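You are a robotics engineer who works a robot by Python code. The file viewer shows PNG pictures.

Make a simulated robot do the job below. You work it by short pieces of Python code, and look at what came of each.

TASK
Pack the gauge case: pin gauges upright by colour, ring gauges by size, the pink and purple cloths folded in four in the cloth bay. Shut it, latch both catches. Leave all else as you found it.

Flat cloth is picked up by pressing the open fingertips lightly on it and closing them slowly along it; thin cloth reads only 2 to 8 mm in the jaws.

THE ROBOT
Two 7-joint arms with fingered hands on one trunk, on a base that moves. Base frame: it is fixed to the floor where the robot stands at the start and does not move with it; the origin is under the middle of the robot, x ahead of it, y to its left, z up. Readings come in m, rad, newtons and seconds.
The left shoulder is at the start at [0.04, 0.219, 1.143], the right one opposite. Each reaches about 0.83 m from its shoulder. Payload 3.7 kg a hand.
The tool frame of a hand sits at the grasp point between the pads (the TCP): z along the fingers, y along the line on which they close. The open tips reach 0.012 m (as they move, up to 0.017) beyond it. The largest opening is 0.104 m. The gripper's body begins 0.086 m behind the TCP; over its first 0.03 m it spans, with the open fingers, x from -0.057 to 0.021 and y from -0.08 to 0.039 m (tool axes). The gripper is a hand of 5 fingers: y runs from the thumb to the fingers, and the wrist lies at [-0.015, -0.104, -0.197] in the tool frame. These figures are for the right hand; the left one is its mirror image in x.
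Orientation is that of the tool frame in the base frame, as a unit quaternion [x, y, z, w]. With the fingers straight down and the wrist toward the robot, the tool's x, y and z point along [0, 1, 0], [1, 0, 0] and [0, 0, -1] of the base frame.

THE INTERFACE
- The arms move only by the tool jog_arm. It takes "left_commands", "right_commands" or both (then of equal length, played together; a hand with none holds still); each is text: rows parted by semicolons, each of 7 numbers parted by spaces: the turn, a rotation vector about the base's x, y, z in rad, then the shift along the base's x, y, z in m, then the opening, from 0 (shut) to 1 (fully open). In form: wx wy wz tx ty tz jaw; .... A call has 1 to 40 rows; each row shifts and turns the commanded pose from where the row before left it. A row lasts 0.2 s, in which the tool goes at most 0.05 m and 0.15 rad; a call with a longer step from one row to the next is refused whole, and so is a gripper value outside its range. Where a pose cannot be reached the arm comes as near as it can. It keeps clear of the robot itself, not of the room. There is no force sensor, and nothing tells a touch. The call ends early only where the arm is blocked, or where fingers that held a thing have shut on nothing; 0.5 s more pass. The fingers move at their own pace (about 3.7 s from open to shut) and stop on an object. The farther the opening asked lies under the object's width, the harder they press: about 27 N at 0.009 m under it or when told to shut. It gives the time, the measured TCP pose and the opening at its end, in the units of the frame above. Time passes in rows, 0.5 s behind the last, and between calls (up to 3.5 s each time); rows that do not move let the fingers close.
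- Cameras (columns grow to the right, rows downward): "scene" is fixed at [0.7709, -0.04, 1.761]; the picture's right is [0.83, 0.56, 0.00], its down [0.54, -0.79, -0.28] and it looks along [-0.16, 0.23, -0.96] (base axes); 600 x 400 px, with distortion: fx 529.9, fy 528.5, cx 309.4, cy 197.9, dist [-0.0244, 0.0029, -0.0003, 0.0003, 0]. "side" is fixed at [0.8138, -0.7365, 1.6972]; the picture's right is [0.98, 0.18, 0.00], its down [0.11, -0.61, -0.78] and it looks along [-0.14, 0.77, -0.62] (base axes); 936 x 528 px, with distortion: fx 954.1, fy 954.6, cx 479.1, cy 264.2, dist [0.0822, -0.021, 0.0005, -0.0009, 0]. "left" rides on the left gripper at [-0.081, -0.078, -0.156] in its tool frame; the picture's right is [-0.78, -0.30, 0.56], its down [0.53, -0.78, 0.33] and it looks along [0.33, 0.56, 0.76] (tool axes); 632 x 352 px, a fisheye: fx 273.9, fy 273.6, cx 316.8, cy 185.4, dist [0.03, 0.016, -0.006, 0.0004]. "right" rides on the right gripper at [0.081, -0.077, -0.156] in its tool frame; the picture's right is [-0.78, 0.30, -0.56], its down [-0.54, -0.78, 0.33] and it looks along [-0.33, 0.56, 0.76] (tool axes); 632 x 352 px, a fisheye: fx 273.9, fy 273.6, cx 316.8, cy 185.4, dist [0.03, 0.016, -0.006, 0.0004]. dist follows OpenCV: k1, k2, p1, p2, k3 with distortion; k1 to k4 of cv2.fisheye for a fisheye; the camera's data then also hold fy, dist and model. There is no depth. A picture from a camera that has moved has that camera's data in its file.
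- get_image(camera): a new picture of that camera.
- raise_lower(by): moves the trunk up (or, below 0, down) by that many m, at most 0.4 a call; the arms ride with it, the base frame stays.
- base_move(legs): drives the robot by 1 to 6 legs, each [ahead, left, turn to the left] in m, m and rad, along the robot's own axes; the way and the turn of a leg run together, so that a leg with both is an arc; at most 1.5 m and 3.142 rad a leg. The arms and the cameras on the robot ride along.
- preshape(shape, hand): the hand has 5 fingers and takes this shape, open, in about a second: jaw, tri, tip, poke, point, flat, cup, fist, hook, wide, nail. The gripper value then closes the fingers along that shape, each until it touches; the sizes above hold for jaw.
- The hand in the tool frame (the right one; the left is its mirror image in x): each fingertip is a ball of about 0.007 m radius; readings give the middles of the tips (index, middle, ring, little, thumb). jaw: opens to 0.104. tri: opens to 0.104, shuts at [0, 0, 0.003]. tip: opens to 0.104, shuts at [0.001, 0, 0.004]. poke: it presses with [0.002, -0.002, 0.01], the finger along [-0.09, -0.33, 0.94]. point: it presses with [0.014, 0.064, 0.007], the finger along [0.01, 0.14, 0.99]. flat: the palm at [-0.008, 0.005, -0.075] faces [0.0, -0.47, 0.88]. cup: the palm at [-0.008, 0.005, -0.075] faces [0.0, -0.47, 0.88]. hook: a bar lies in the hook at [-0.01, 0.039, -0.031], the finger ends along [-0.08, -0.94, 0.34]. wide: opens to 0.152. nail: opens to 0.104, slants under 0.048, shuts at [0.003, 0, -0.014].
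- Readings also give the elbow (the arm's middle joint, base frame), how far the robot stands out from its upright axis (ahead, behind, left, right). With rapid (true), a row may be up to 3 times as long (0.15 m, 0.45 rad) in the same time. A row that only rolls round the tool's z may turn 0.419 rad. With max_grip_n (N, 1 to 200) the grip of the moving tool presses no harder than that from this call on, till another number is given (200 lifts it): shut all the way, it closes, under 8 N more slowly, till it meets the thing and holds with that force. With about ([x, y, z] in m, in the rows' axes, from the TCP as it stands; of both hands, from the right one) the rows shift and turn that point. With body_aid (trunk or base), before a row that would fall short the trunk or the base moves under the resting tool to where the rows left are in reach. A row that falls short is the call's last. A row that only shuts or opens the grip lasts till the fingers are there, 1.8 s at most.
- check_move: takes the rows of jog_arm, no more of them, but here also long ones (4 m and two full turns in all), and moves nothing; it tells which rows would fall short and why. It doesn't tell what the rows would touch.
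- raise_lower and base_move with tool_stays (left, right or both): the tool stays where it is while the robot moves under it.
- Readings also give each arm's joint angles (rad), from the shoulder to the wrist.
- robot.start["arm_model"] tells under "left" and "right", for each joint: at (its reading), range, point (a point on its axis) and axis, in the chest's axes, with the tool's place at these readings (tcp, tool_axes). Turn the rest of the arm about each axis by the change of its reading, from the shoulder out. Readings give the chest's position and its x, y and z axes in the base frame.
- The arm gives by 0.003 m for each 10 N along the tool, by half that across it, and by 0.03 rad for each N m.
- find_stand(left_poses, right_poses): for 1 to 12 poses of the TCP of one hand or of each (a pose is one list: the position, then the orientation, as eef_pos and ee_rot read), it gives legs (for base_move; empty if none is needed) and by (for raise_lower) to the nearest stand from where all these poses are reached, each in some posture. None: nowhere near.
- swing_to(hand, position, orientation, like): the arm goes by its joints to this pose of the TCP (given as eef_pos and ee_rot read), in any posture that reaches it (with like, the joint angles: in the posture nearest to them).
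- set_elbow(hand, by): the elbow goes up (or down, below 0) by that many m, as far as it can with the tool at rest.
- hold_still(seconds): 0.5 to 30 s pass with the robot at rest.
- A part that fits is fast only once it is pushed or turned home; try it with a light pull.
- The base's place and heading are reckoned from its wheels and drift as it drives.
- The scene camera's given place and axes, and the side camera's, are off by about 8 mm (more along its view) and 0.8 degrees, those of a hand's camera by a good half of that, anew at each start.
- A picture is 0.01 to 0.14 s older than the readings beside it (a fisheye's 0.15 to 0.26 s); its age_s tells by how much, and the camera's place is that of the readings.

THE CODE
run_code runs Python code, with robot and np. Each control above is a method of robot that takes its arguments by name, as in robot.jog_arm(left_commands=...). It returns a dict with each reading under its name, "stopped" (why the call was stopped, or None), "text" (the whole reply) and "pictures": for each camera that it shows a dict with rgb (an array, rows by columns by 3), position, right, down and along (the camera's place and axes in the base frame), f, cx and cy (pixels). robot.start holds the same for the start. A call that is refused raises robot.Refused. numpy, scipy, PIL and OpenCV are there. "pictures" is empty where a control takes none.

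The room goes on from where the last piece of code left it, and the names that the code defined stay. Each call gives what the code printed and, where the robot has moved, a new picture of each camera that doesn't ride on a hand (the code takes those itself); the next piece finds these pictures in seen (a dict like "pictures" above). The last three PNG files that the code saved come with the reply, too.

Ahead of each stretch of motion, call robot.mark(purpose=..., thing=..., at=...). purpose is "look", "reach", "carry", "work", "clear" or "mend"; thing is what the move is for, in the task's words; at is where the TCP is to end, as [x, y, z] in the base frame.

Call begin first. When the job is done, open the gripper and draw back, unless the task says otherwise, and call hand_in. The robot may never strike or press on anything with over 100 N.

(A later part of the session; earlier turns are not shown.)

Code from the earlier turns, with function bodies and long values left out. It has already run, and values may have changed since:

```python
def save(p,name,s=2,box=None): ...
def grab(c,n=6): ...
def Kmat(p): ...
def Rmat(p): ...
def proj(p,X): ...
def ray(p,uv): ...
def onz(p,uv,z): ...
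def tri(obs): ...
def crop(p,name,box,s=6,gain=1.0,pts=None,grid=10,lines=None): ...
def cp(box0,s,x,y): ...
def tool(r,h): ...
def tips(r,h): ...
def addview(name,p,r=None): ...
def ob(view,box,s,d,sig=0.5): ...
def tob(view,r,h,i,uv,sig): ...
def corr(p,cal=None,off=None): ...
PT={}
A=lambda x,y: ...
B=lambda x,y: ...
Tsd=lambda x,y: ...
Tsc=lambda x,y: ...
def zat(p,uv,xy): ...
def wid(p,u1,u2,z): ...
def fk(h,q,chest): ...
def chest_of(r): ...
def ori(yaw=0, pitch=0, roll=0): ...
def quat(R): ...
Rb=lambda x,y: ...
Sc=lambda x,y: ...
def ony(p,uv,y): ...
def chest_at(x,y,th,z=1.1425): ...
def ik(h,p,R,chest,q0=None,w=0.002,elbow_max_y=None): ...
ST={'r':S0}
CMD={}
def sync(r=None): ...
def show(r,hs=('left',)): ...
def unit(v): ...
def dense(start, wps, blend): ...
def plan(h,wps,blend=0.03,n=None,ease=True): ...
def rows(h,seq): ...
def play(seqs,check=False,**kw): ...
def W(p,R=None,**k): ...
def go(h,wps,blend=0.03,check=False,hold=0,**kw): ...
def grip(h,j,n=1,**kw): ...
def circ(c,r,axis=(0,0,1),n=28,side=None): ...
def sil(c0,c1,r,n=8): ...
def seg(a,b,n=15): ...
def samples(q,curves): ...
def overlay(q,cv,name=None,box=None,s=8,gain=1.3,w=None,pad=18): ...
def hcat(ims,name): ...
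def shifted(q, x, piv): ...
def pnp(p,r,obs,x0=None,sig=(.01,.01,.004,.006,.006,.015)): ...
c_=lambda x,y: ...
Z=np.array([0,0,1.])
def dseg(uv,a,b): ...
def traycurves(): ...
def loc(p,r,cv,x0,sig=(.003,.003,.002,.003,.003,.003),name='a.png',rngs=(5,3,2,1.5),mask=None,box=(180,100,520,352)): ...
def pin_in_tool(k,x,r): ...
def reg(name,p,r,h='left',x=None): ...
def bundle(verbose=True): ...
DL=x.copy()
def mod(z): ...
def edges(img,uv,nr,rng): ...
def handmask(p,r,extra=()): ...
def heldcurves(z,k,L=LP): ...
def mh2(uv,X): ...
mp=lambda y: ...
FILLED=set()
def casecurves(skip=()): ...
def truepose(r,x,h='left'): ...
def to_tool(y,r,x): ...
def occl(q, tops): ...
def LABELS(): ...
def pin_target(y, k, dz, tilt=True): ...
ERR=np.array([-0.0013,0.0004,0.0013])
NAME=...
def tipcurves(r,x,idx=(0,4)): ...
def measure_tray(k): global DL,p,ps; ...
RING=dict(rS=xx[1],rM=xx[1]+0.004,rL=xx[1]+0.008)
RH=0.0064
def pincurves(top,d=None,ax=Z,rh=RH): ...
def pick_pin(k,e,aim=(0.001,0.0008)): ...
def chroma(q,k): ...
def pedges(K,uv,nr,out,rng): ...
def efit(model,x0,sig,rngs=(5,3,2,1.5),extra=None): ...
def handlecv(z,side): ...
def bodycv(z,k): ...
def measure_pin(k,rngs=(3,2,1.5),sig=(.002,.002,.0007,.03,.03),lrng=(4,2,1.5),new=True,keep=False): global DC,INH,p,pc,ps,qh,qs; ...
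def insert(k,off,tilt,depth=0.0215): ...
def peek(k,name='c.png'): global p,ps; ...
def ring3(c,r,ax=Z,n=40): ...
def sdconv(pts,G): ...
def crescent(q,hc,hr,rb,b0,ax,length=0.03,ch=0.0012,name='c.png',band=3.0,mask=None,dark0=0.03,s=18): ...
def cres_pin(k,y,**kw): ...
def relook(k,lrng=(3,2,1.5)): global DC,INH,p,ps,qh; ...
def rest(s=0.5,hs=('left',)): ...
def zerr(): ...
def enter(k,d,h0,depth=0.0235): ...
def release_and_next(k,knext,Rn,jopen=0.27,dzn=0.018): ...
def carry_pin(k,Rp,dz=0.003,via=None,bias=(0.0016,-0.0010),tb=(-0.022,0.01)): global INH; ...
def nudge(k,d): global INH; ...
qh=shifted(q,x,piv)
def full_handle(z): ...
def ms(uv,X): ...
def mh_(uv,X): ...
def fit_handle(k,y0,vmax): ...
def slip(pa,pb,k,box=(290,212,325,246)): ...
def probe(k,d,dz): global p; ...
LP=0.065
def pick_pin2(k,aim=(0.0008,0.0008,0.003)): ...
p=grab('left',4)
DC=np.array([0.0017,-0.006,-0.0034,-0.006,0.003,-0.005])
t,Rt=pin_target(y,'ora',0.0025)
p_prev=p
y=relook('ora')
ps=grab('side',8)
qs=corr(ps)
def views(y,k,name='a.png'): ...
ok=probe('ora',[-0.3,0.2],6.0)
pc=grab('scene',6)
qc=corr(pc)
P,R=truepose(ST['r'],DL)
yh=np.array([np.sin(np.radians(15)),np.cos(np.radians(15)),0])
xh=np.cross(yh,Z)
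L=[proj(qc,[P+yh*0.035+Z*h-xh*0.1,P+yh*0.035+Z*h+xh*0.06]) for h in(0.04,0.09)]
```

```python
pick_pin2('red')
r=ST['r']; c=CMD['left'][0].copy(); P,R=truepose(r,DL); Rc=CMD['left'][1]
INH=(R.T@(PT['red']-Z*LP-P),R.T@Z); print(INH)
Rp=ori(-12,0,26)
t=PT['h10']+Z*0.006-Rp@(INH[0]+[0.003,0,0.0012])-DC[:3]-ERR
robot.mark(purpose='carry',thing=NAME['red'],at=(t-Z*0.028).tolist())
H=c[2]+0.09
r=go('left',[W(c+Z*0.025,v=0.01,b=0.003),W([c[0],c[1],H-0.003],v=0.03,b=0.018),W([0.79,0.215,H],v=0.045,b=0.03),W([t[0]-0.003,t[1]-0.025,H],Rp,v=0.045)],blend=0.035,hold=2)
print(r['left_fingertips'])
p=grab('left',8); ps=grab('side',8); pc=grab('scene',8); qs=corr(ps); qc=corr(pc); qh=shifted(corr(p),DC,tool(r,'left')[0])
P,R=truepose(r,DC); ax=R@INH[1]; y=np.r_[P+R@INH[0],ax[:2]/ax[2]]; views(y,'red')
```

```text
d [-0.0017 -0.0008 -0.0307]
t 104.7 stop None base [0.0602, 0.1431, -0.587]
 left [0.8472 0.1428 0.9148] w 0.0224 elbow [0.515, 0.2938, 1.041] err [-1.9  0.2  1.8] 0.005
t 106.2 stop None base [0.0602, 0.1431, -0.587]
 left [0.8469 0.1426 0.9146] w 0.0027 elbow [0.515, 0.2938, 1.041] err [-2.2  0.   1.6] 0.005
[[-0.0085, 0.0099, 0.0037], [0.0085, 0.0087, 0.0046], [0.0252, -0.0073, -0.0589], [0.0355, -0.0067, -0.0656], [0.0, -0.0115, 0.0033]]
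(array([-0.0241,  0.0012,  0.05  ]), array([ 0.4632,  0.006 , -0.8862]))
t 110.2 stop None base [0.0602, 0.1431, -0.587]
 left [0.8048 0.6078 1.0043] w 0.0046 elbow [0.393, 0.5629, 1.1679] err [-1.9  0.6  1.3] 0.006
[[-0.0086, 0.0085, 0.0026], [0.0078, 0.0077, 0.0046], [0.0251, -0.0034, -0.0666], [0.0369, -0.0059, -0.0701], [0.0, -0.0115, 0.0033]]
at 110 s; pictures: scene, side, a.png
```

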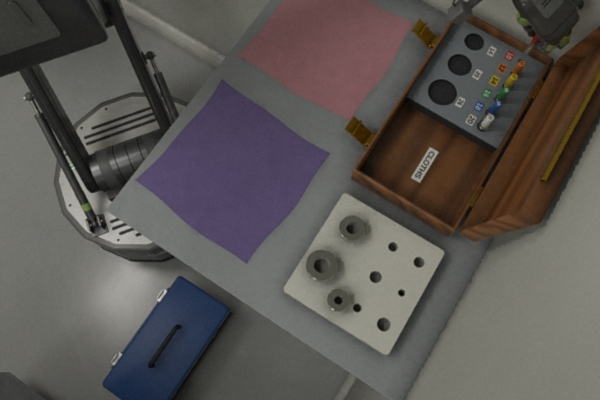

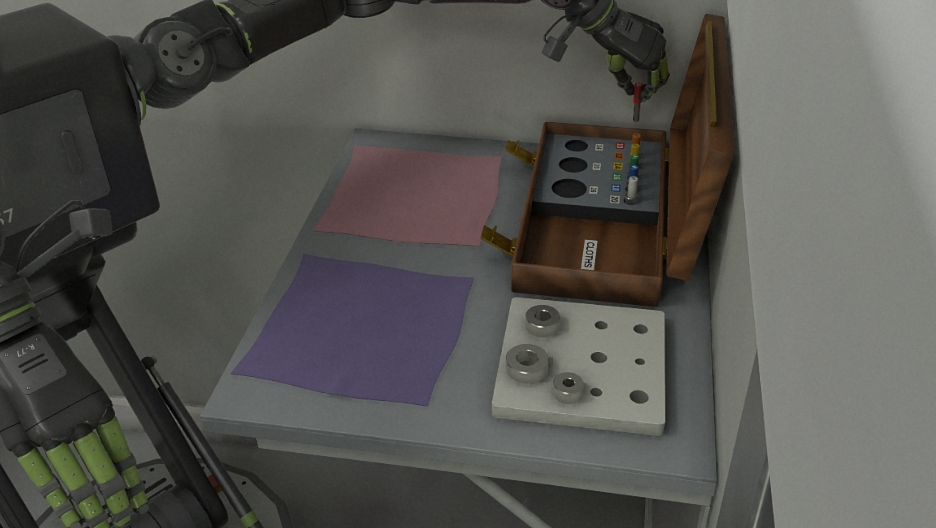

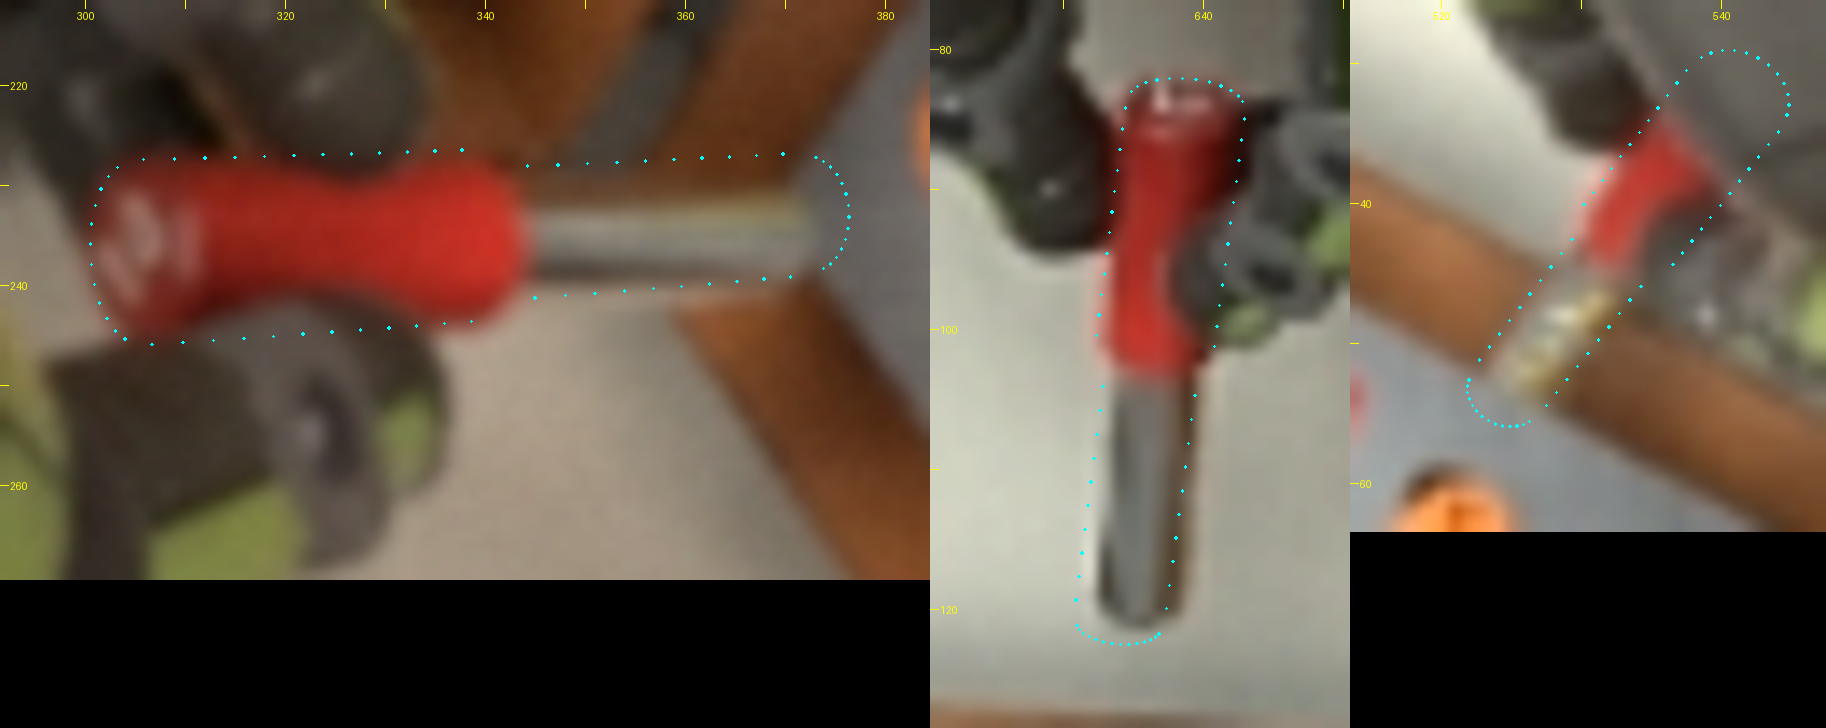

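```python
tops=[PT[h]+Z*0.041 for h in FILLED]
mh=handmask(p,r); mo=occl(qh,tops)
x=loc(p,r,casecurves(),DC,(.0015,.0015,.0007,.003,.003,.003),name='c.png',rngs=(3,2,1.5),mask=lambda u,X:mh(u,X)*mo(u,X),box=(280,100,632,352)); DC=x; qh=shifted(corr(p),x,tool(r,'left')[0])
def hcv(y):
    ax=unit([y[3],y[4],1]); top=y[:3]+ax*y[5]
    return [circ(top-ax*.0008,RH-.0002,ax,24,'far'),sil(top-ax*.002,top-ax*.005,RH,3),sil(top-ax*.024,top-ax*.030,RH,4)]
mp=lambda y:[(qh,bodycv(y,'red'),None),(qs,bodycv(y,'red'),None),(qh,hcv(y),None,'red'),(qs,hcv(y),None,'red')]
y6,s_,tg=efit(mp,np.r_[y[:3]+[0.002,0.002,0.001],y[3]-0.03,y[4]-0.03,0.0645],(.002,.002,.002,.04,.04,.002),(2.5,2,1.5))
print(y6,s_*1000)
M=mp(y6); hcat([overlay(qh,M[0][1]+M[2][1],None,(292,212,385,260),11,1.9,np.r_[tg[0][2],tg[2][2]]),overlay(qs,M[1][1]+M[3][1],None,(622,76,652,128),14,2.2,np.r_[tg[1][2],tg[3][2]])],'a.png')
print(to_tool(y6,r,DC))
```

```text
loc [  2.8  -5.6  -4.1 -12.6   4.7  -4.9] sd [0.29 0.29 0.25 2.38 2.37 1.07]
[ 0.81    0.6034  0.9461 -0.0478 -0.0256  0.065 ] [ 0.2845  0.5999  0.4297  8.9221 14.3625  0.603 ]
(array([-0.0214,  0.0024,  0.0496]), array([ 0.3914, -0.0469, -0.919 ]))
at 110 s; pictures: c.png, a.png
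```

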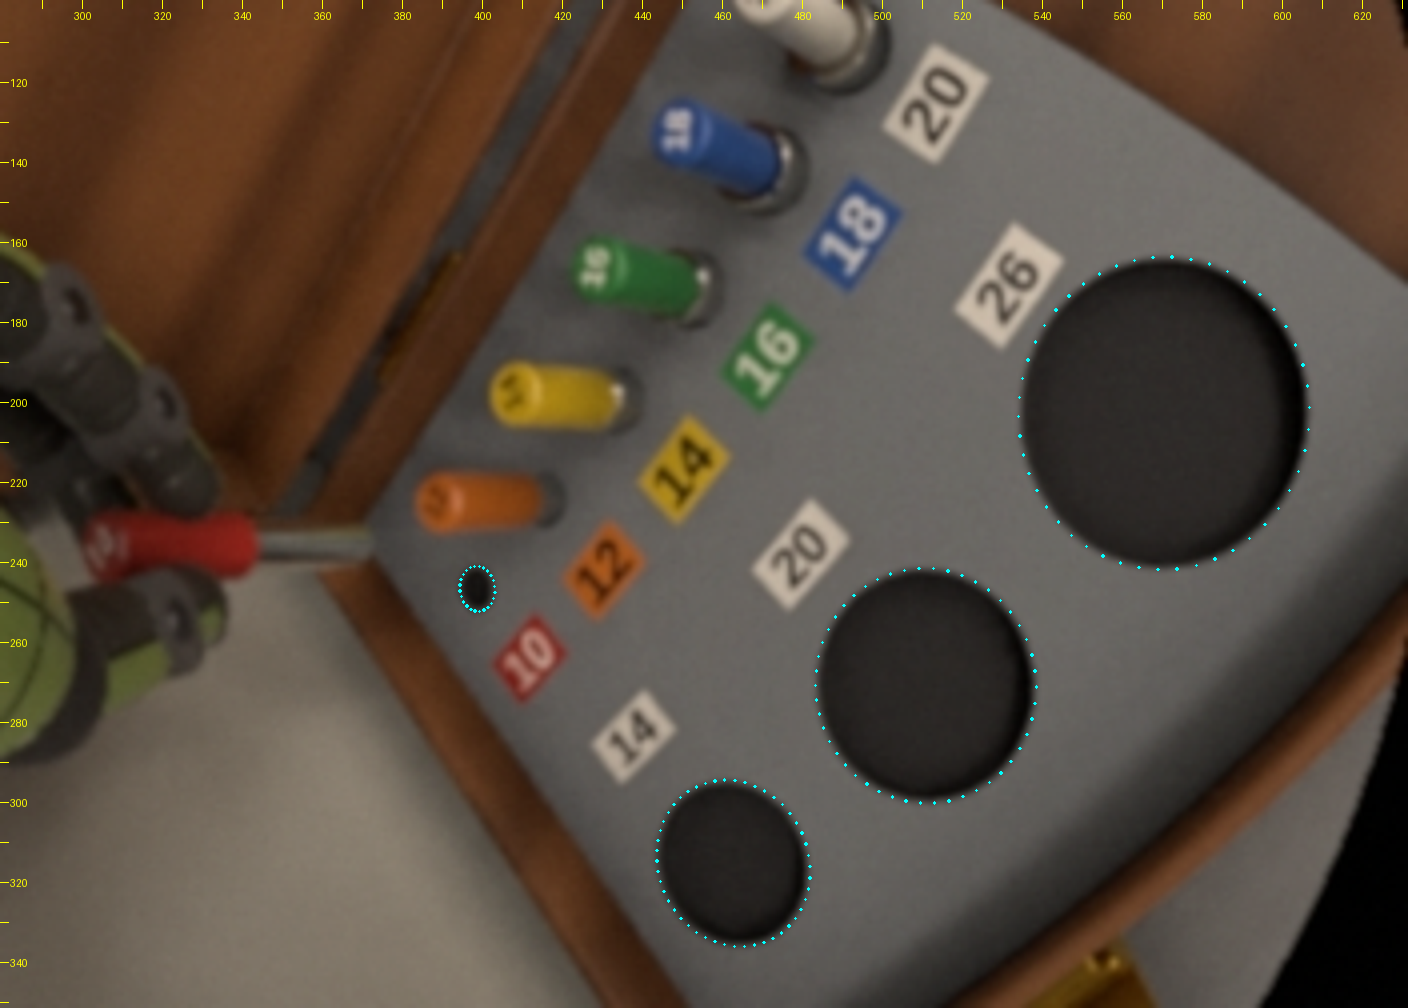

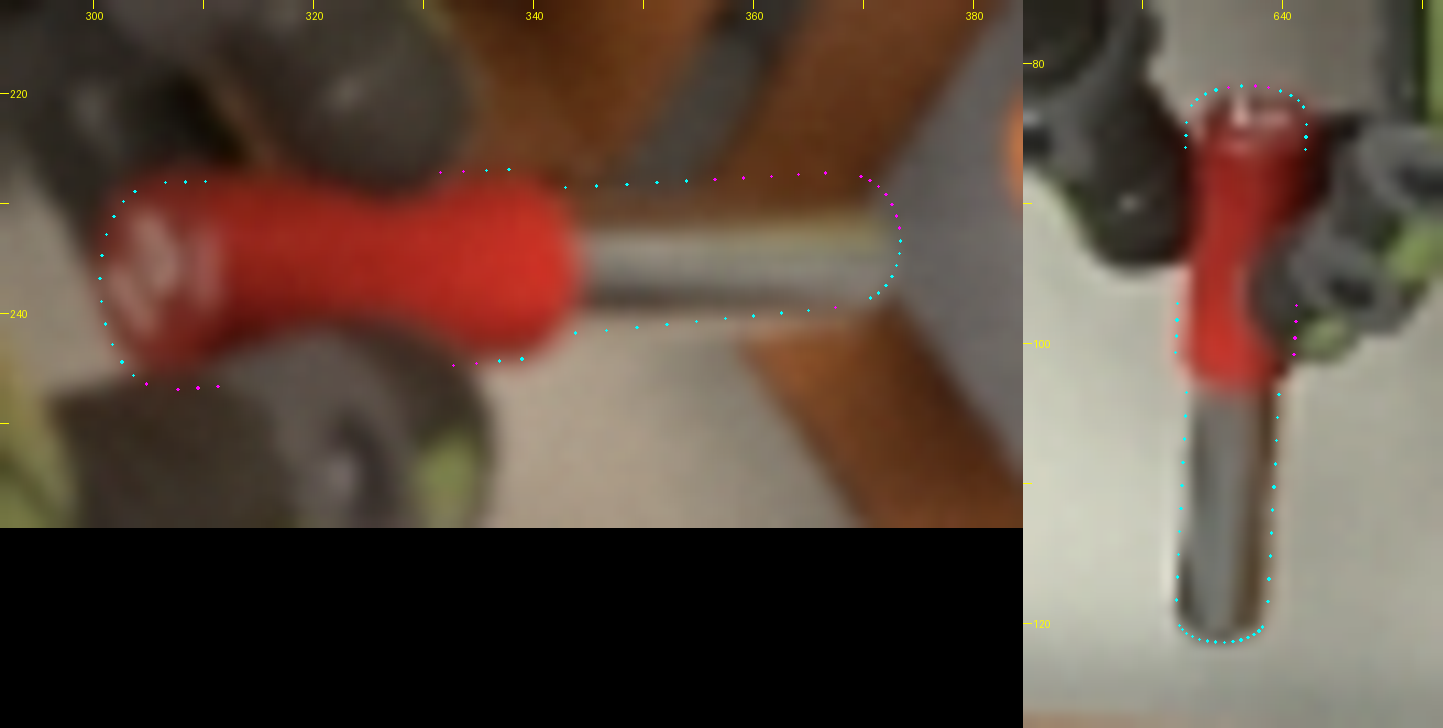

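```python
y=np.r_[y6[:3],-0.027,-0.008]; INH=to_tool(y,ST['r'],DC); t,Rt=pin_target(y,'red',0.004); c=CMD['left'][0].copy(); print(t)
go('left',[W([t[0],t[1],c[2]-0.012],Rt,v=0.012,b=0.008),W(t,v=0.015)],hold=3)
p_prev=p; y=relook('red'); print('slip',slip(p_prev,p,'red'))
ps=grab('side',8); pc=grab('scene',8); qs=corr(ps); qc=corr(pc); views(y,'red')
```

```text
[0.8104 0.6341 0.9453]
t 112.7 stop None base [0.0602, 0.1431, -0.587]
 left [0.8095 0.6344 0.9467] w 0.0045 elbow [0.403, 0.5571, 1.1502] err [-0.9  0.3  1.4] 0.007
DC [  2.4  -5.6  -4.1 -13.    4.5  -4.3] predicted [0.77 0.06 4.08] [-0.004 -0.007  1.   ]
crescent offset [-0.06  2.03  4.08] hole shift [0.   0.21] blur 0.86 rms 0.61
slip [0.1934 0.1761]
at 113 s; pictures: scene, side, c.png, a.png
```

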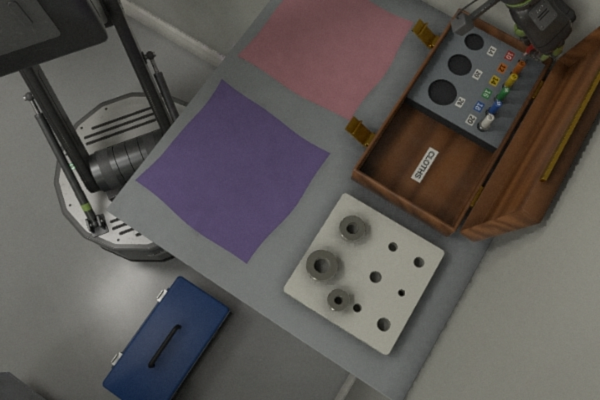

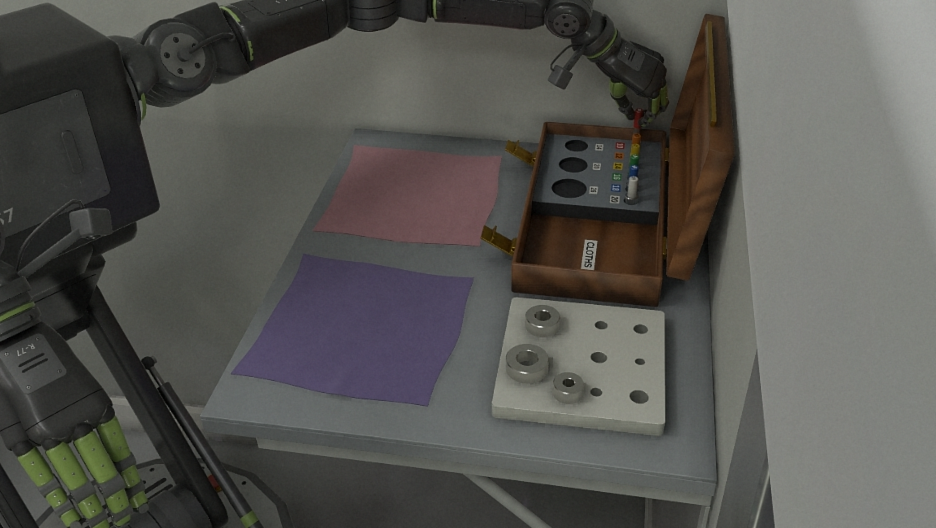

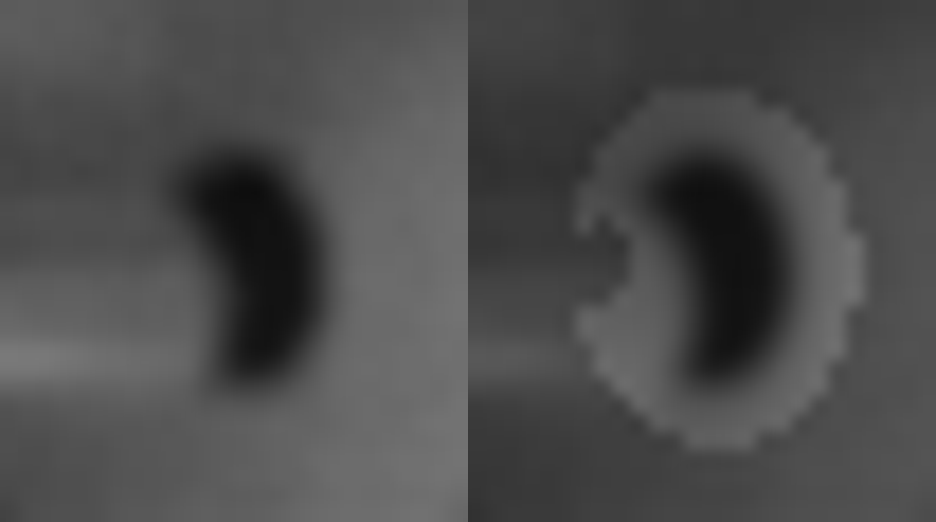

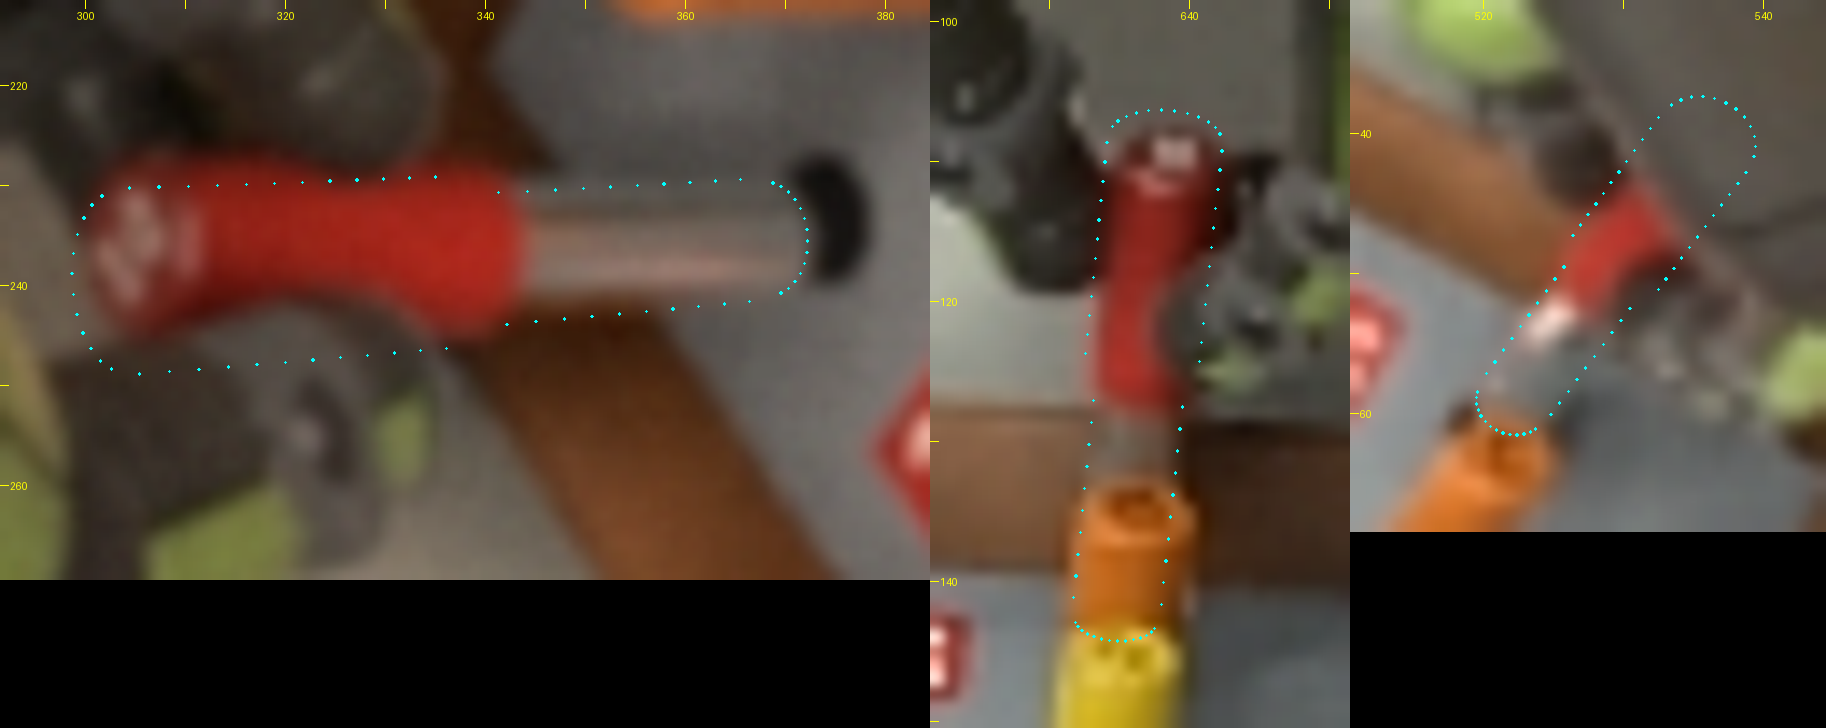

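```python
INH=to_tool(np.r_[PT['h10']+[0.0003,0.0024,0.0035],0.005,-0.04],ST['r'],DC)
y=nudge('red',(-0.3,-2.4,-1.2))
```

```text
t 113.8 stop None base [0.0602, 0.1431, -0.587]
 left [0.8085 0.6322 0.946 ] w 0.0045 elbow [0.4019, 0.5569, 1.1519] err [-1.6  0.5  1.9] 0.007
DC [  2.3  -5.7  -4.  -13.2   4.1  -4.2] predicted [-0.82  0.11  2.84] [ 0.005 -0.04   0.999]
crescent offset [-0.34  0.61  2.84] hole shift [0.08 0.13] blur 0.82 rms 0.62
at 114 s; pictures: scene, side, c.png
```

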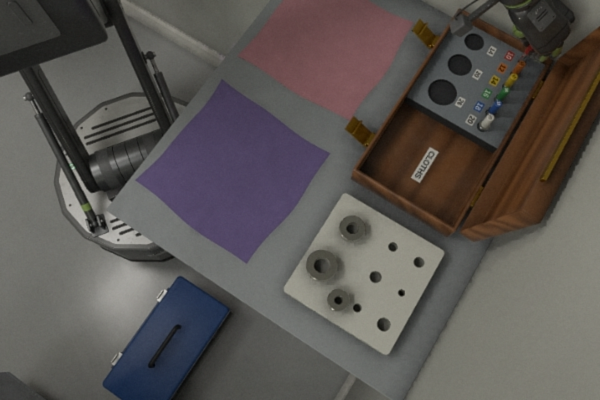

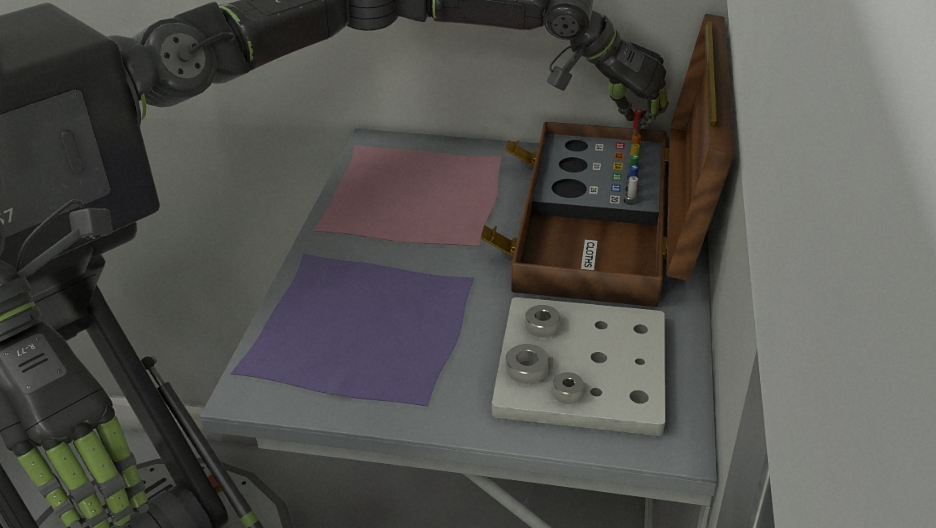

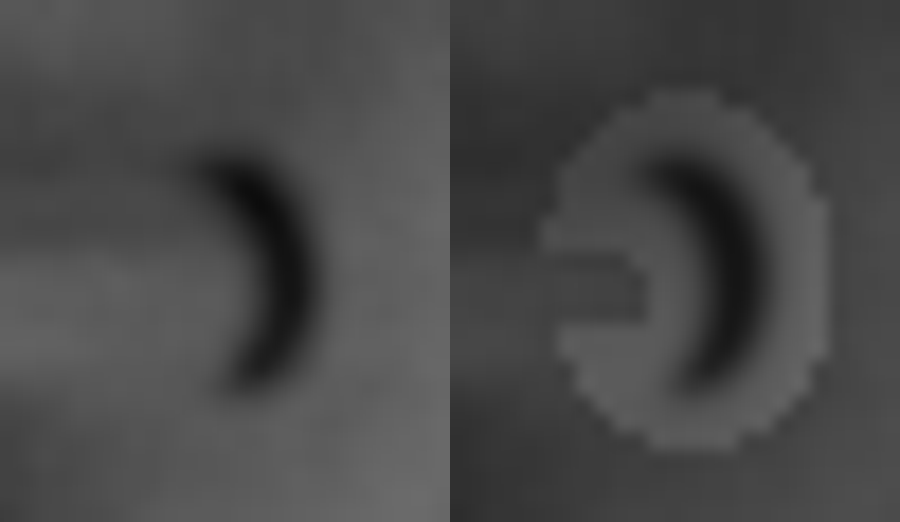

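```python
ok=probe('red',[0.5,-0.3],6.0); print(ok)
```

```text
t 115.4 stop None base [0.0602, 0.1431, -0.587]
 left [0.809  0.6314 0.9398] w 0.0045 elbow [0.4021, 0.557, 1.1498] err [-1.6 -0.   1.7] 0.007
slip px [-0.2122 -0.2441] dzerr -0.19999999999997797
False
at 115 s; pictures: scene, side, c.png
```

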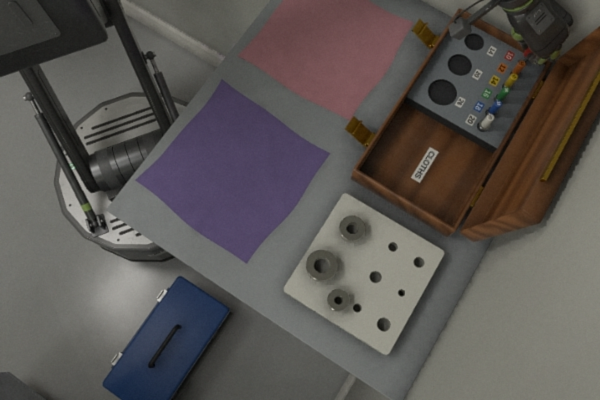

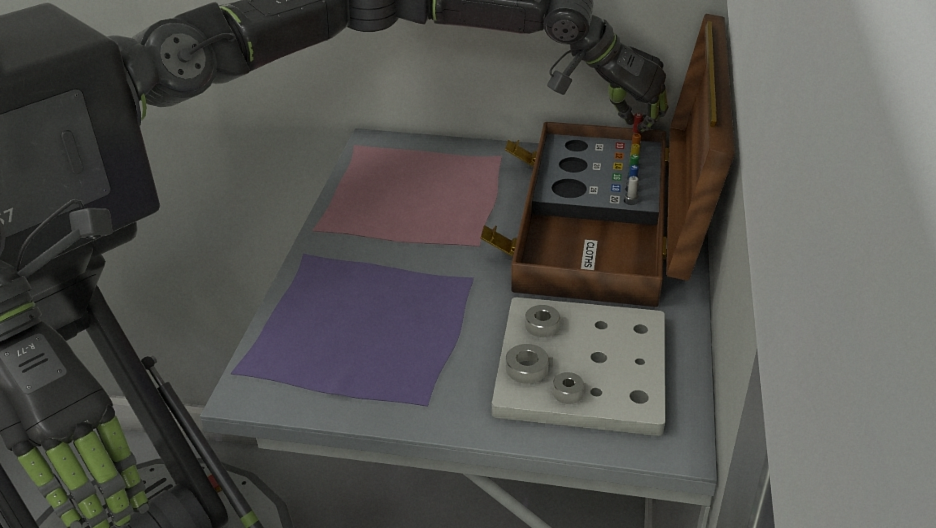

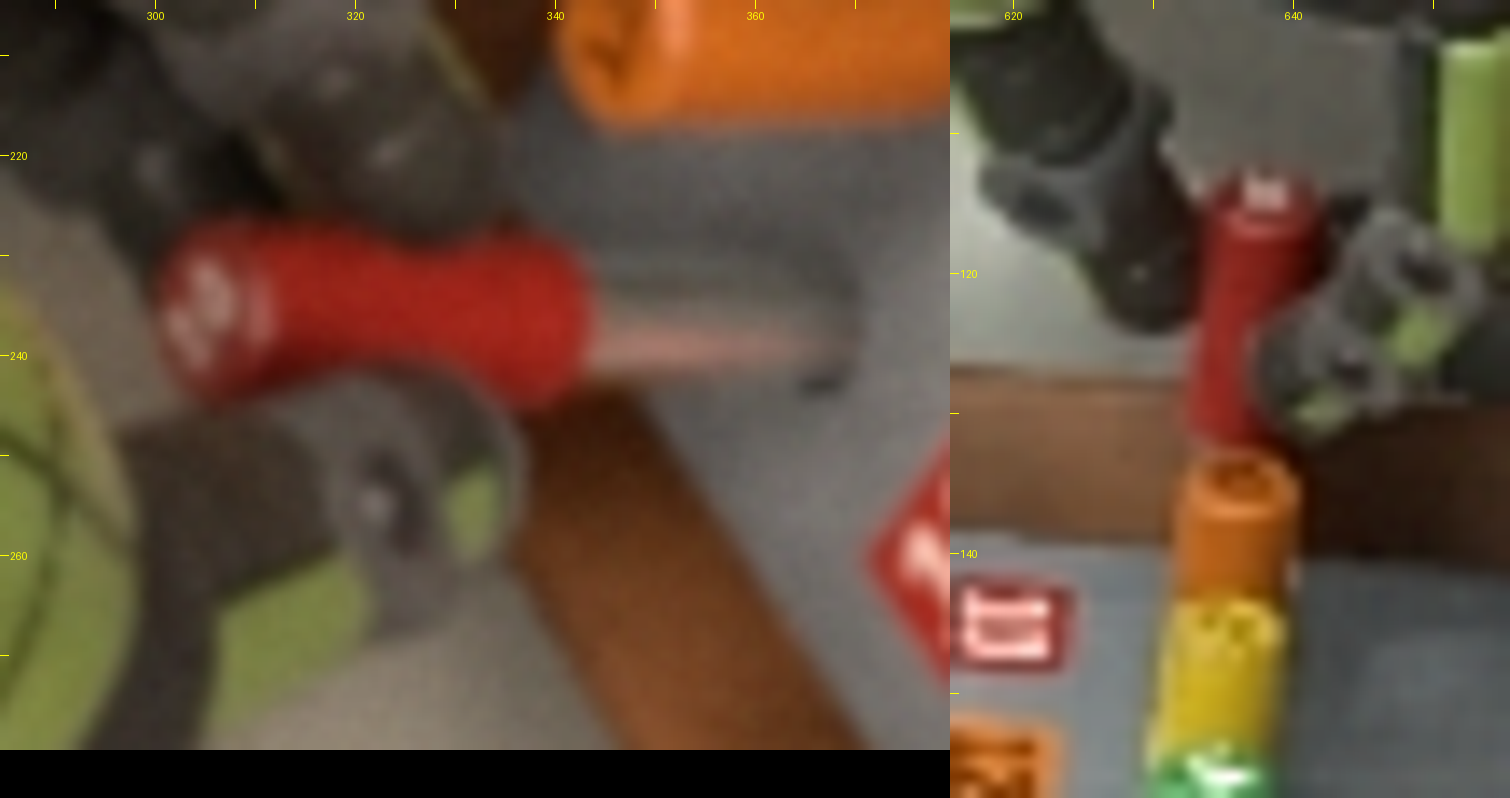

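```python
ok=probe('red',[-0.2,0.6],6.0); print(ok)
```

```text
t 116.9 stop None base [0.0602, 0.1431, -0.587]
 left [0.8088 0.632  0.9342] w 0.0045 elbow [0.4031, 0.557, 1.15] err [-1.6 -0.   2.1] 0.007
slip px [-0.1172  0.182 ] dzerr 0.40000000000006697
True
at 117 s; pictures: scene, side, c.png
```

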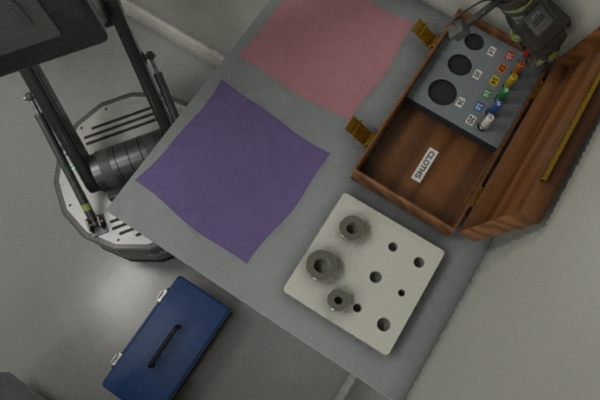

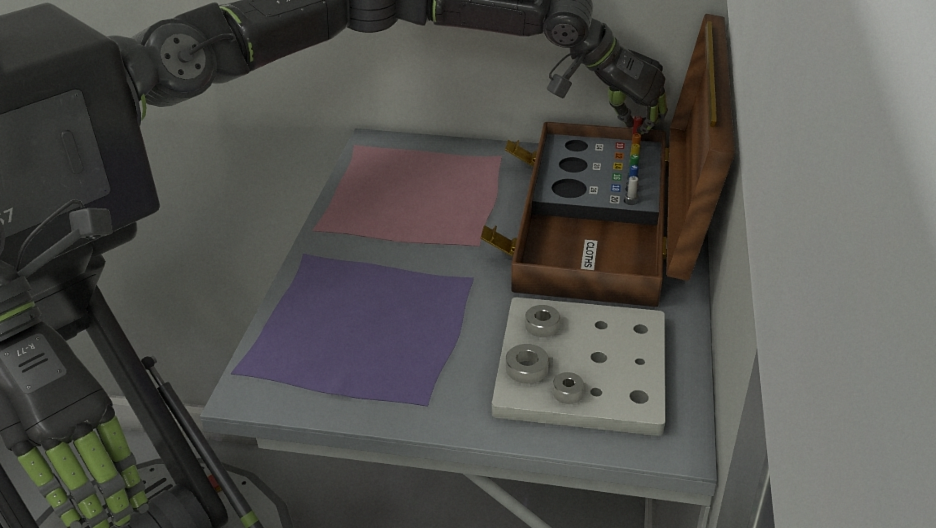

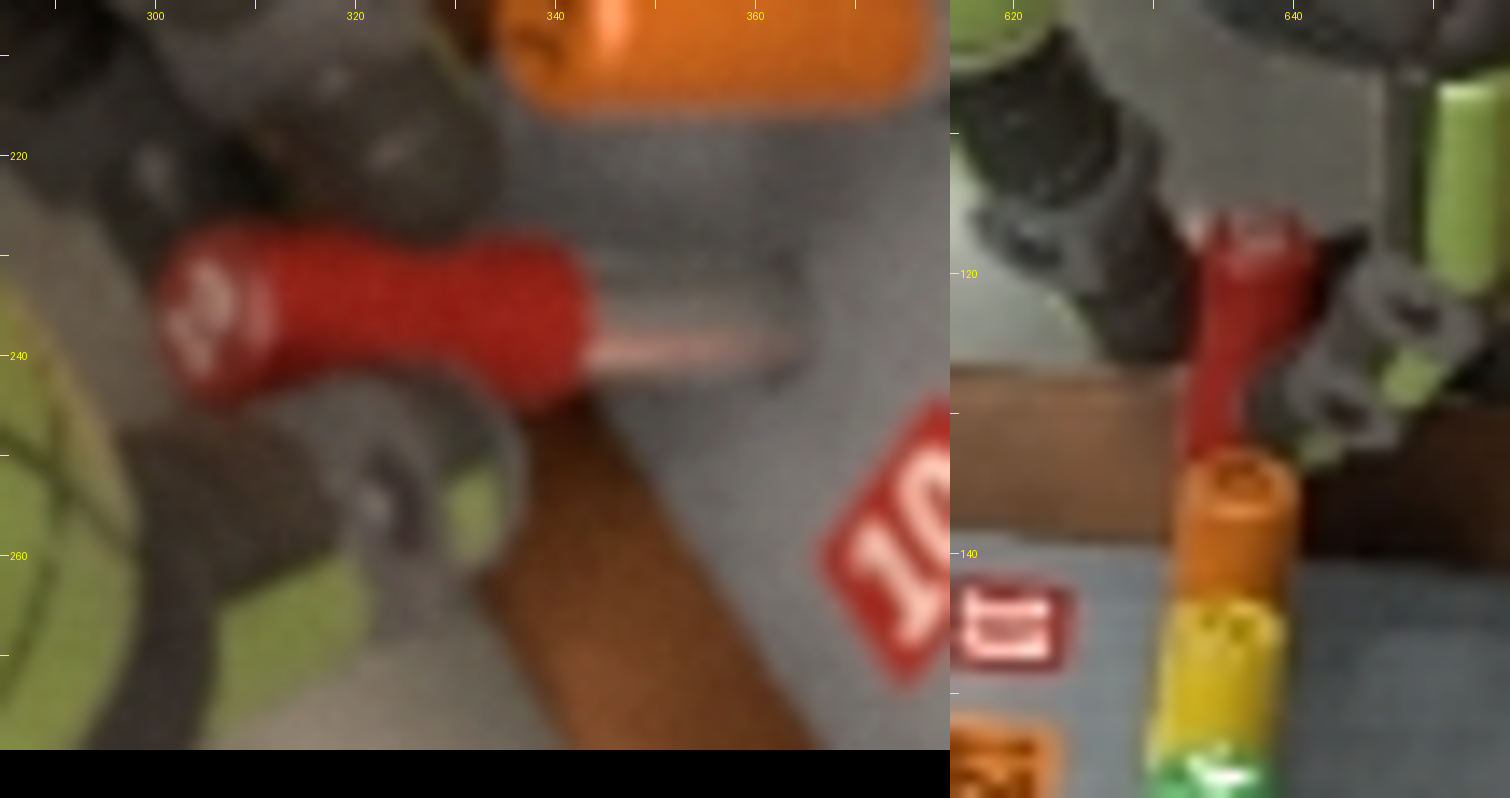

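```python
go('left',[W(CMD['left'][0]+[0,0.0006,-0.012],v=0.005)])
assert zerr()<0.004
c=CMD['left'][0].copy()
robot.mark(purpose='clear',thing=NAME['red'],at=(c+Z*0.04).tolist())
grip('left',0.23); FILLED.add('h10')
robot.mark(purpose='reach',thing=NAME['rL'],at=(PT['rL']).tolist())
go('left',[W(c+[0,-0.002,0.04],v=0.02,b=0.012),W([0.785,0.52,0.985],ori(0,0,12),v=0.04,j=0.4),W([0.795,0.125,0.955],ori(5,0,0),v=0.045,j=0.66)],blend=0.04)
th=ST['r']['robot x, y, heading'][2]; d=np.array([-0.085,0.0])
r=robot.base_move(legs=[[d[0]*np.cos(th)+d[1]*np.sin(th),-d[0]*np.sin(th)+d[1]*np.cos(th),0]]); ST['r']=r
r=rest(); sync(); CMD['left']=(CMD['left'][0]-ERR,CMD['left'][1]); print(r['text'])
p=grab('left',6); ps=grab('side',6); pc=grab('scene',6)
q=shifted(corr(p),DL,tool(r,'left')[0]); crop(q,'a.png',(200,100,520,352),4.5,1.3,pts=proj(q,[PT[k] for k in RING]))
hcat([crop(corr(ps),None,(605,120,665,210),10,1.8),crop(corr(pc),None,(460,40,540,135),9,1.8)],'c.png')
```

```text
t 117.9 stop None base [0.0602, 0.1431, -0.587]
 left [0.8093 0.6331 0.9224] w 0.0045 elbow [0.4037, 0.5559, 1.1452] err [-1.1  0.5  2.3] 0.007
t 119.4 stop None base [0.0602, 0.1431, -0.587]
 left [0.8086 0.6326 0.9216] w 0.0236 elbow [0.4042, 0.556, 1.146] err [-1.8 -0.   1.5] 0.007
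t 123.8 stop None base [0.0602, 0.1431, -0.587]
 left [0.7937 0.1252 0.9561] w 0.0688 elbow [0.5129, 0.341, 1.0421] err [-1.3  0.2  1.1] 0.007
t 126.0 stop None base [-0.0317, 0.1395, -0.587]
 left [0.7055 0.1248 0.9563] w 0.0689 elbow [0.4249, 0.341, 1.0421] err [-89.5  -0.2   1.3] 0.007
time: 126.0
left_eef_pos: [0.7055, 0.1248, 0.9563]
left_ee_rot: [0.678, 0.735, -0.001, 0.0]
left_width: 0.0689
left_shape: tri
left_fingertips: [[-0.0091, 0.0408, 0.0044], [0.0088, 0.0422, 0.0044], [0.025, -0.0071, -0.0549], [0.0366, -0.0078, -0.0631], [-0.0006, -0.0424, 0.0032]]
left_joint angles: [1.089, 0.717, -0.67, 1.353, 0.513, -1.62, 0.892]
left_elbow: [0.4249, 0.341, 1.0421]
right_eef_pos: [0.3048, -0.2506, 1.045]
right_ee_rot: [0.881, 0.473, -0.003, -0.005]
right_width: 0.1037
right_shape: jaw
right_fingertips: [[0.0056, 0.0583, 0.0034], [-0.0116, 0.0593, 0.0043], [-0.0278, 0.0595, 0.0006], [-0.0431, 0.0572, -0.0191], [-0.0004, -0.0594, 0.0023]]
right_joint angles: [1.435, 0.675, -1.045, 1.976, -2.115, 1.768, -2.059]
right_elbow: [-0.006, -0.3601, 1.1168]
trunk travel left (down, up): [-0.38, 0.092]
robot x, y, heading: [-0.0317, 0.1395, -0.587]
stands out: [0.68, 0.36, 0.49, 0.48]
chest position: [-0.0263, 0.1402, 1.1417]
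chest axes: [[0.8317, -0.5553, -0.0023], [0.5553, 0.8317, -0.0005], [0.0022, -0.0009, 1.0]]
at 126 s; pictures: scene, side, a.png, c.png
```

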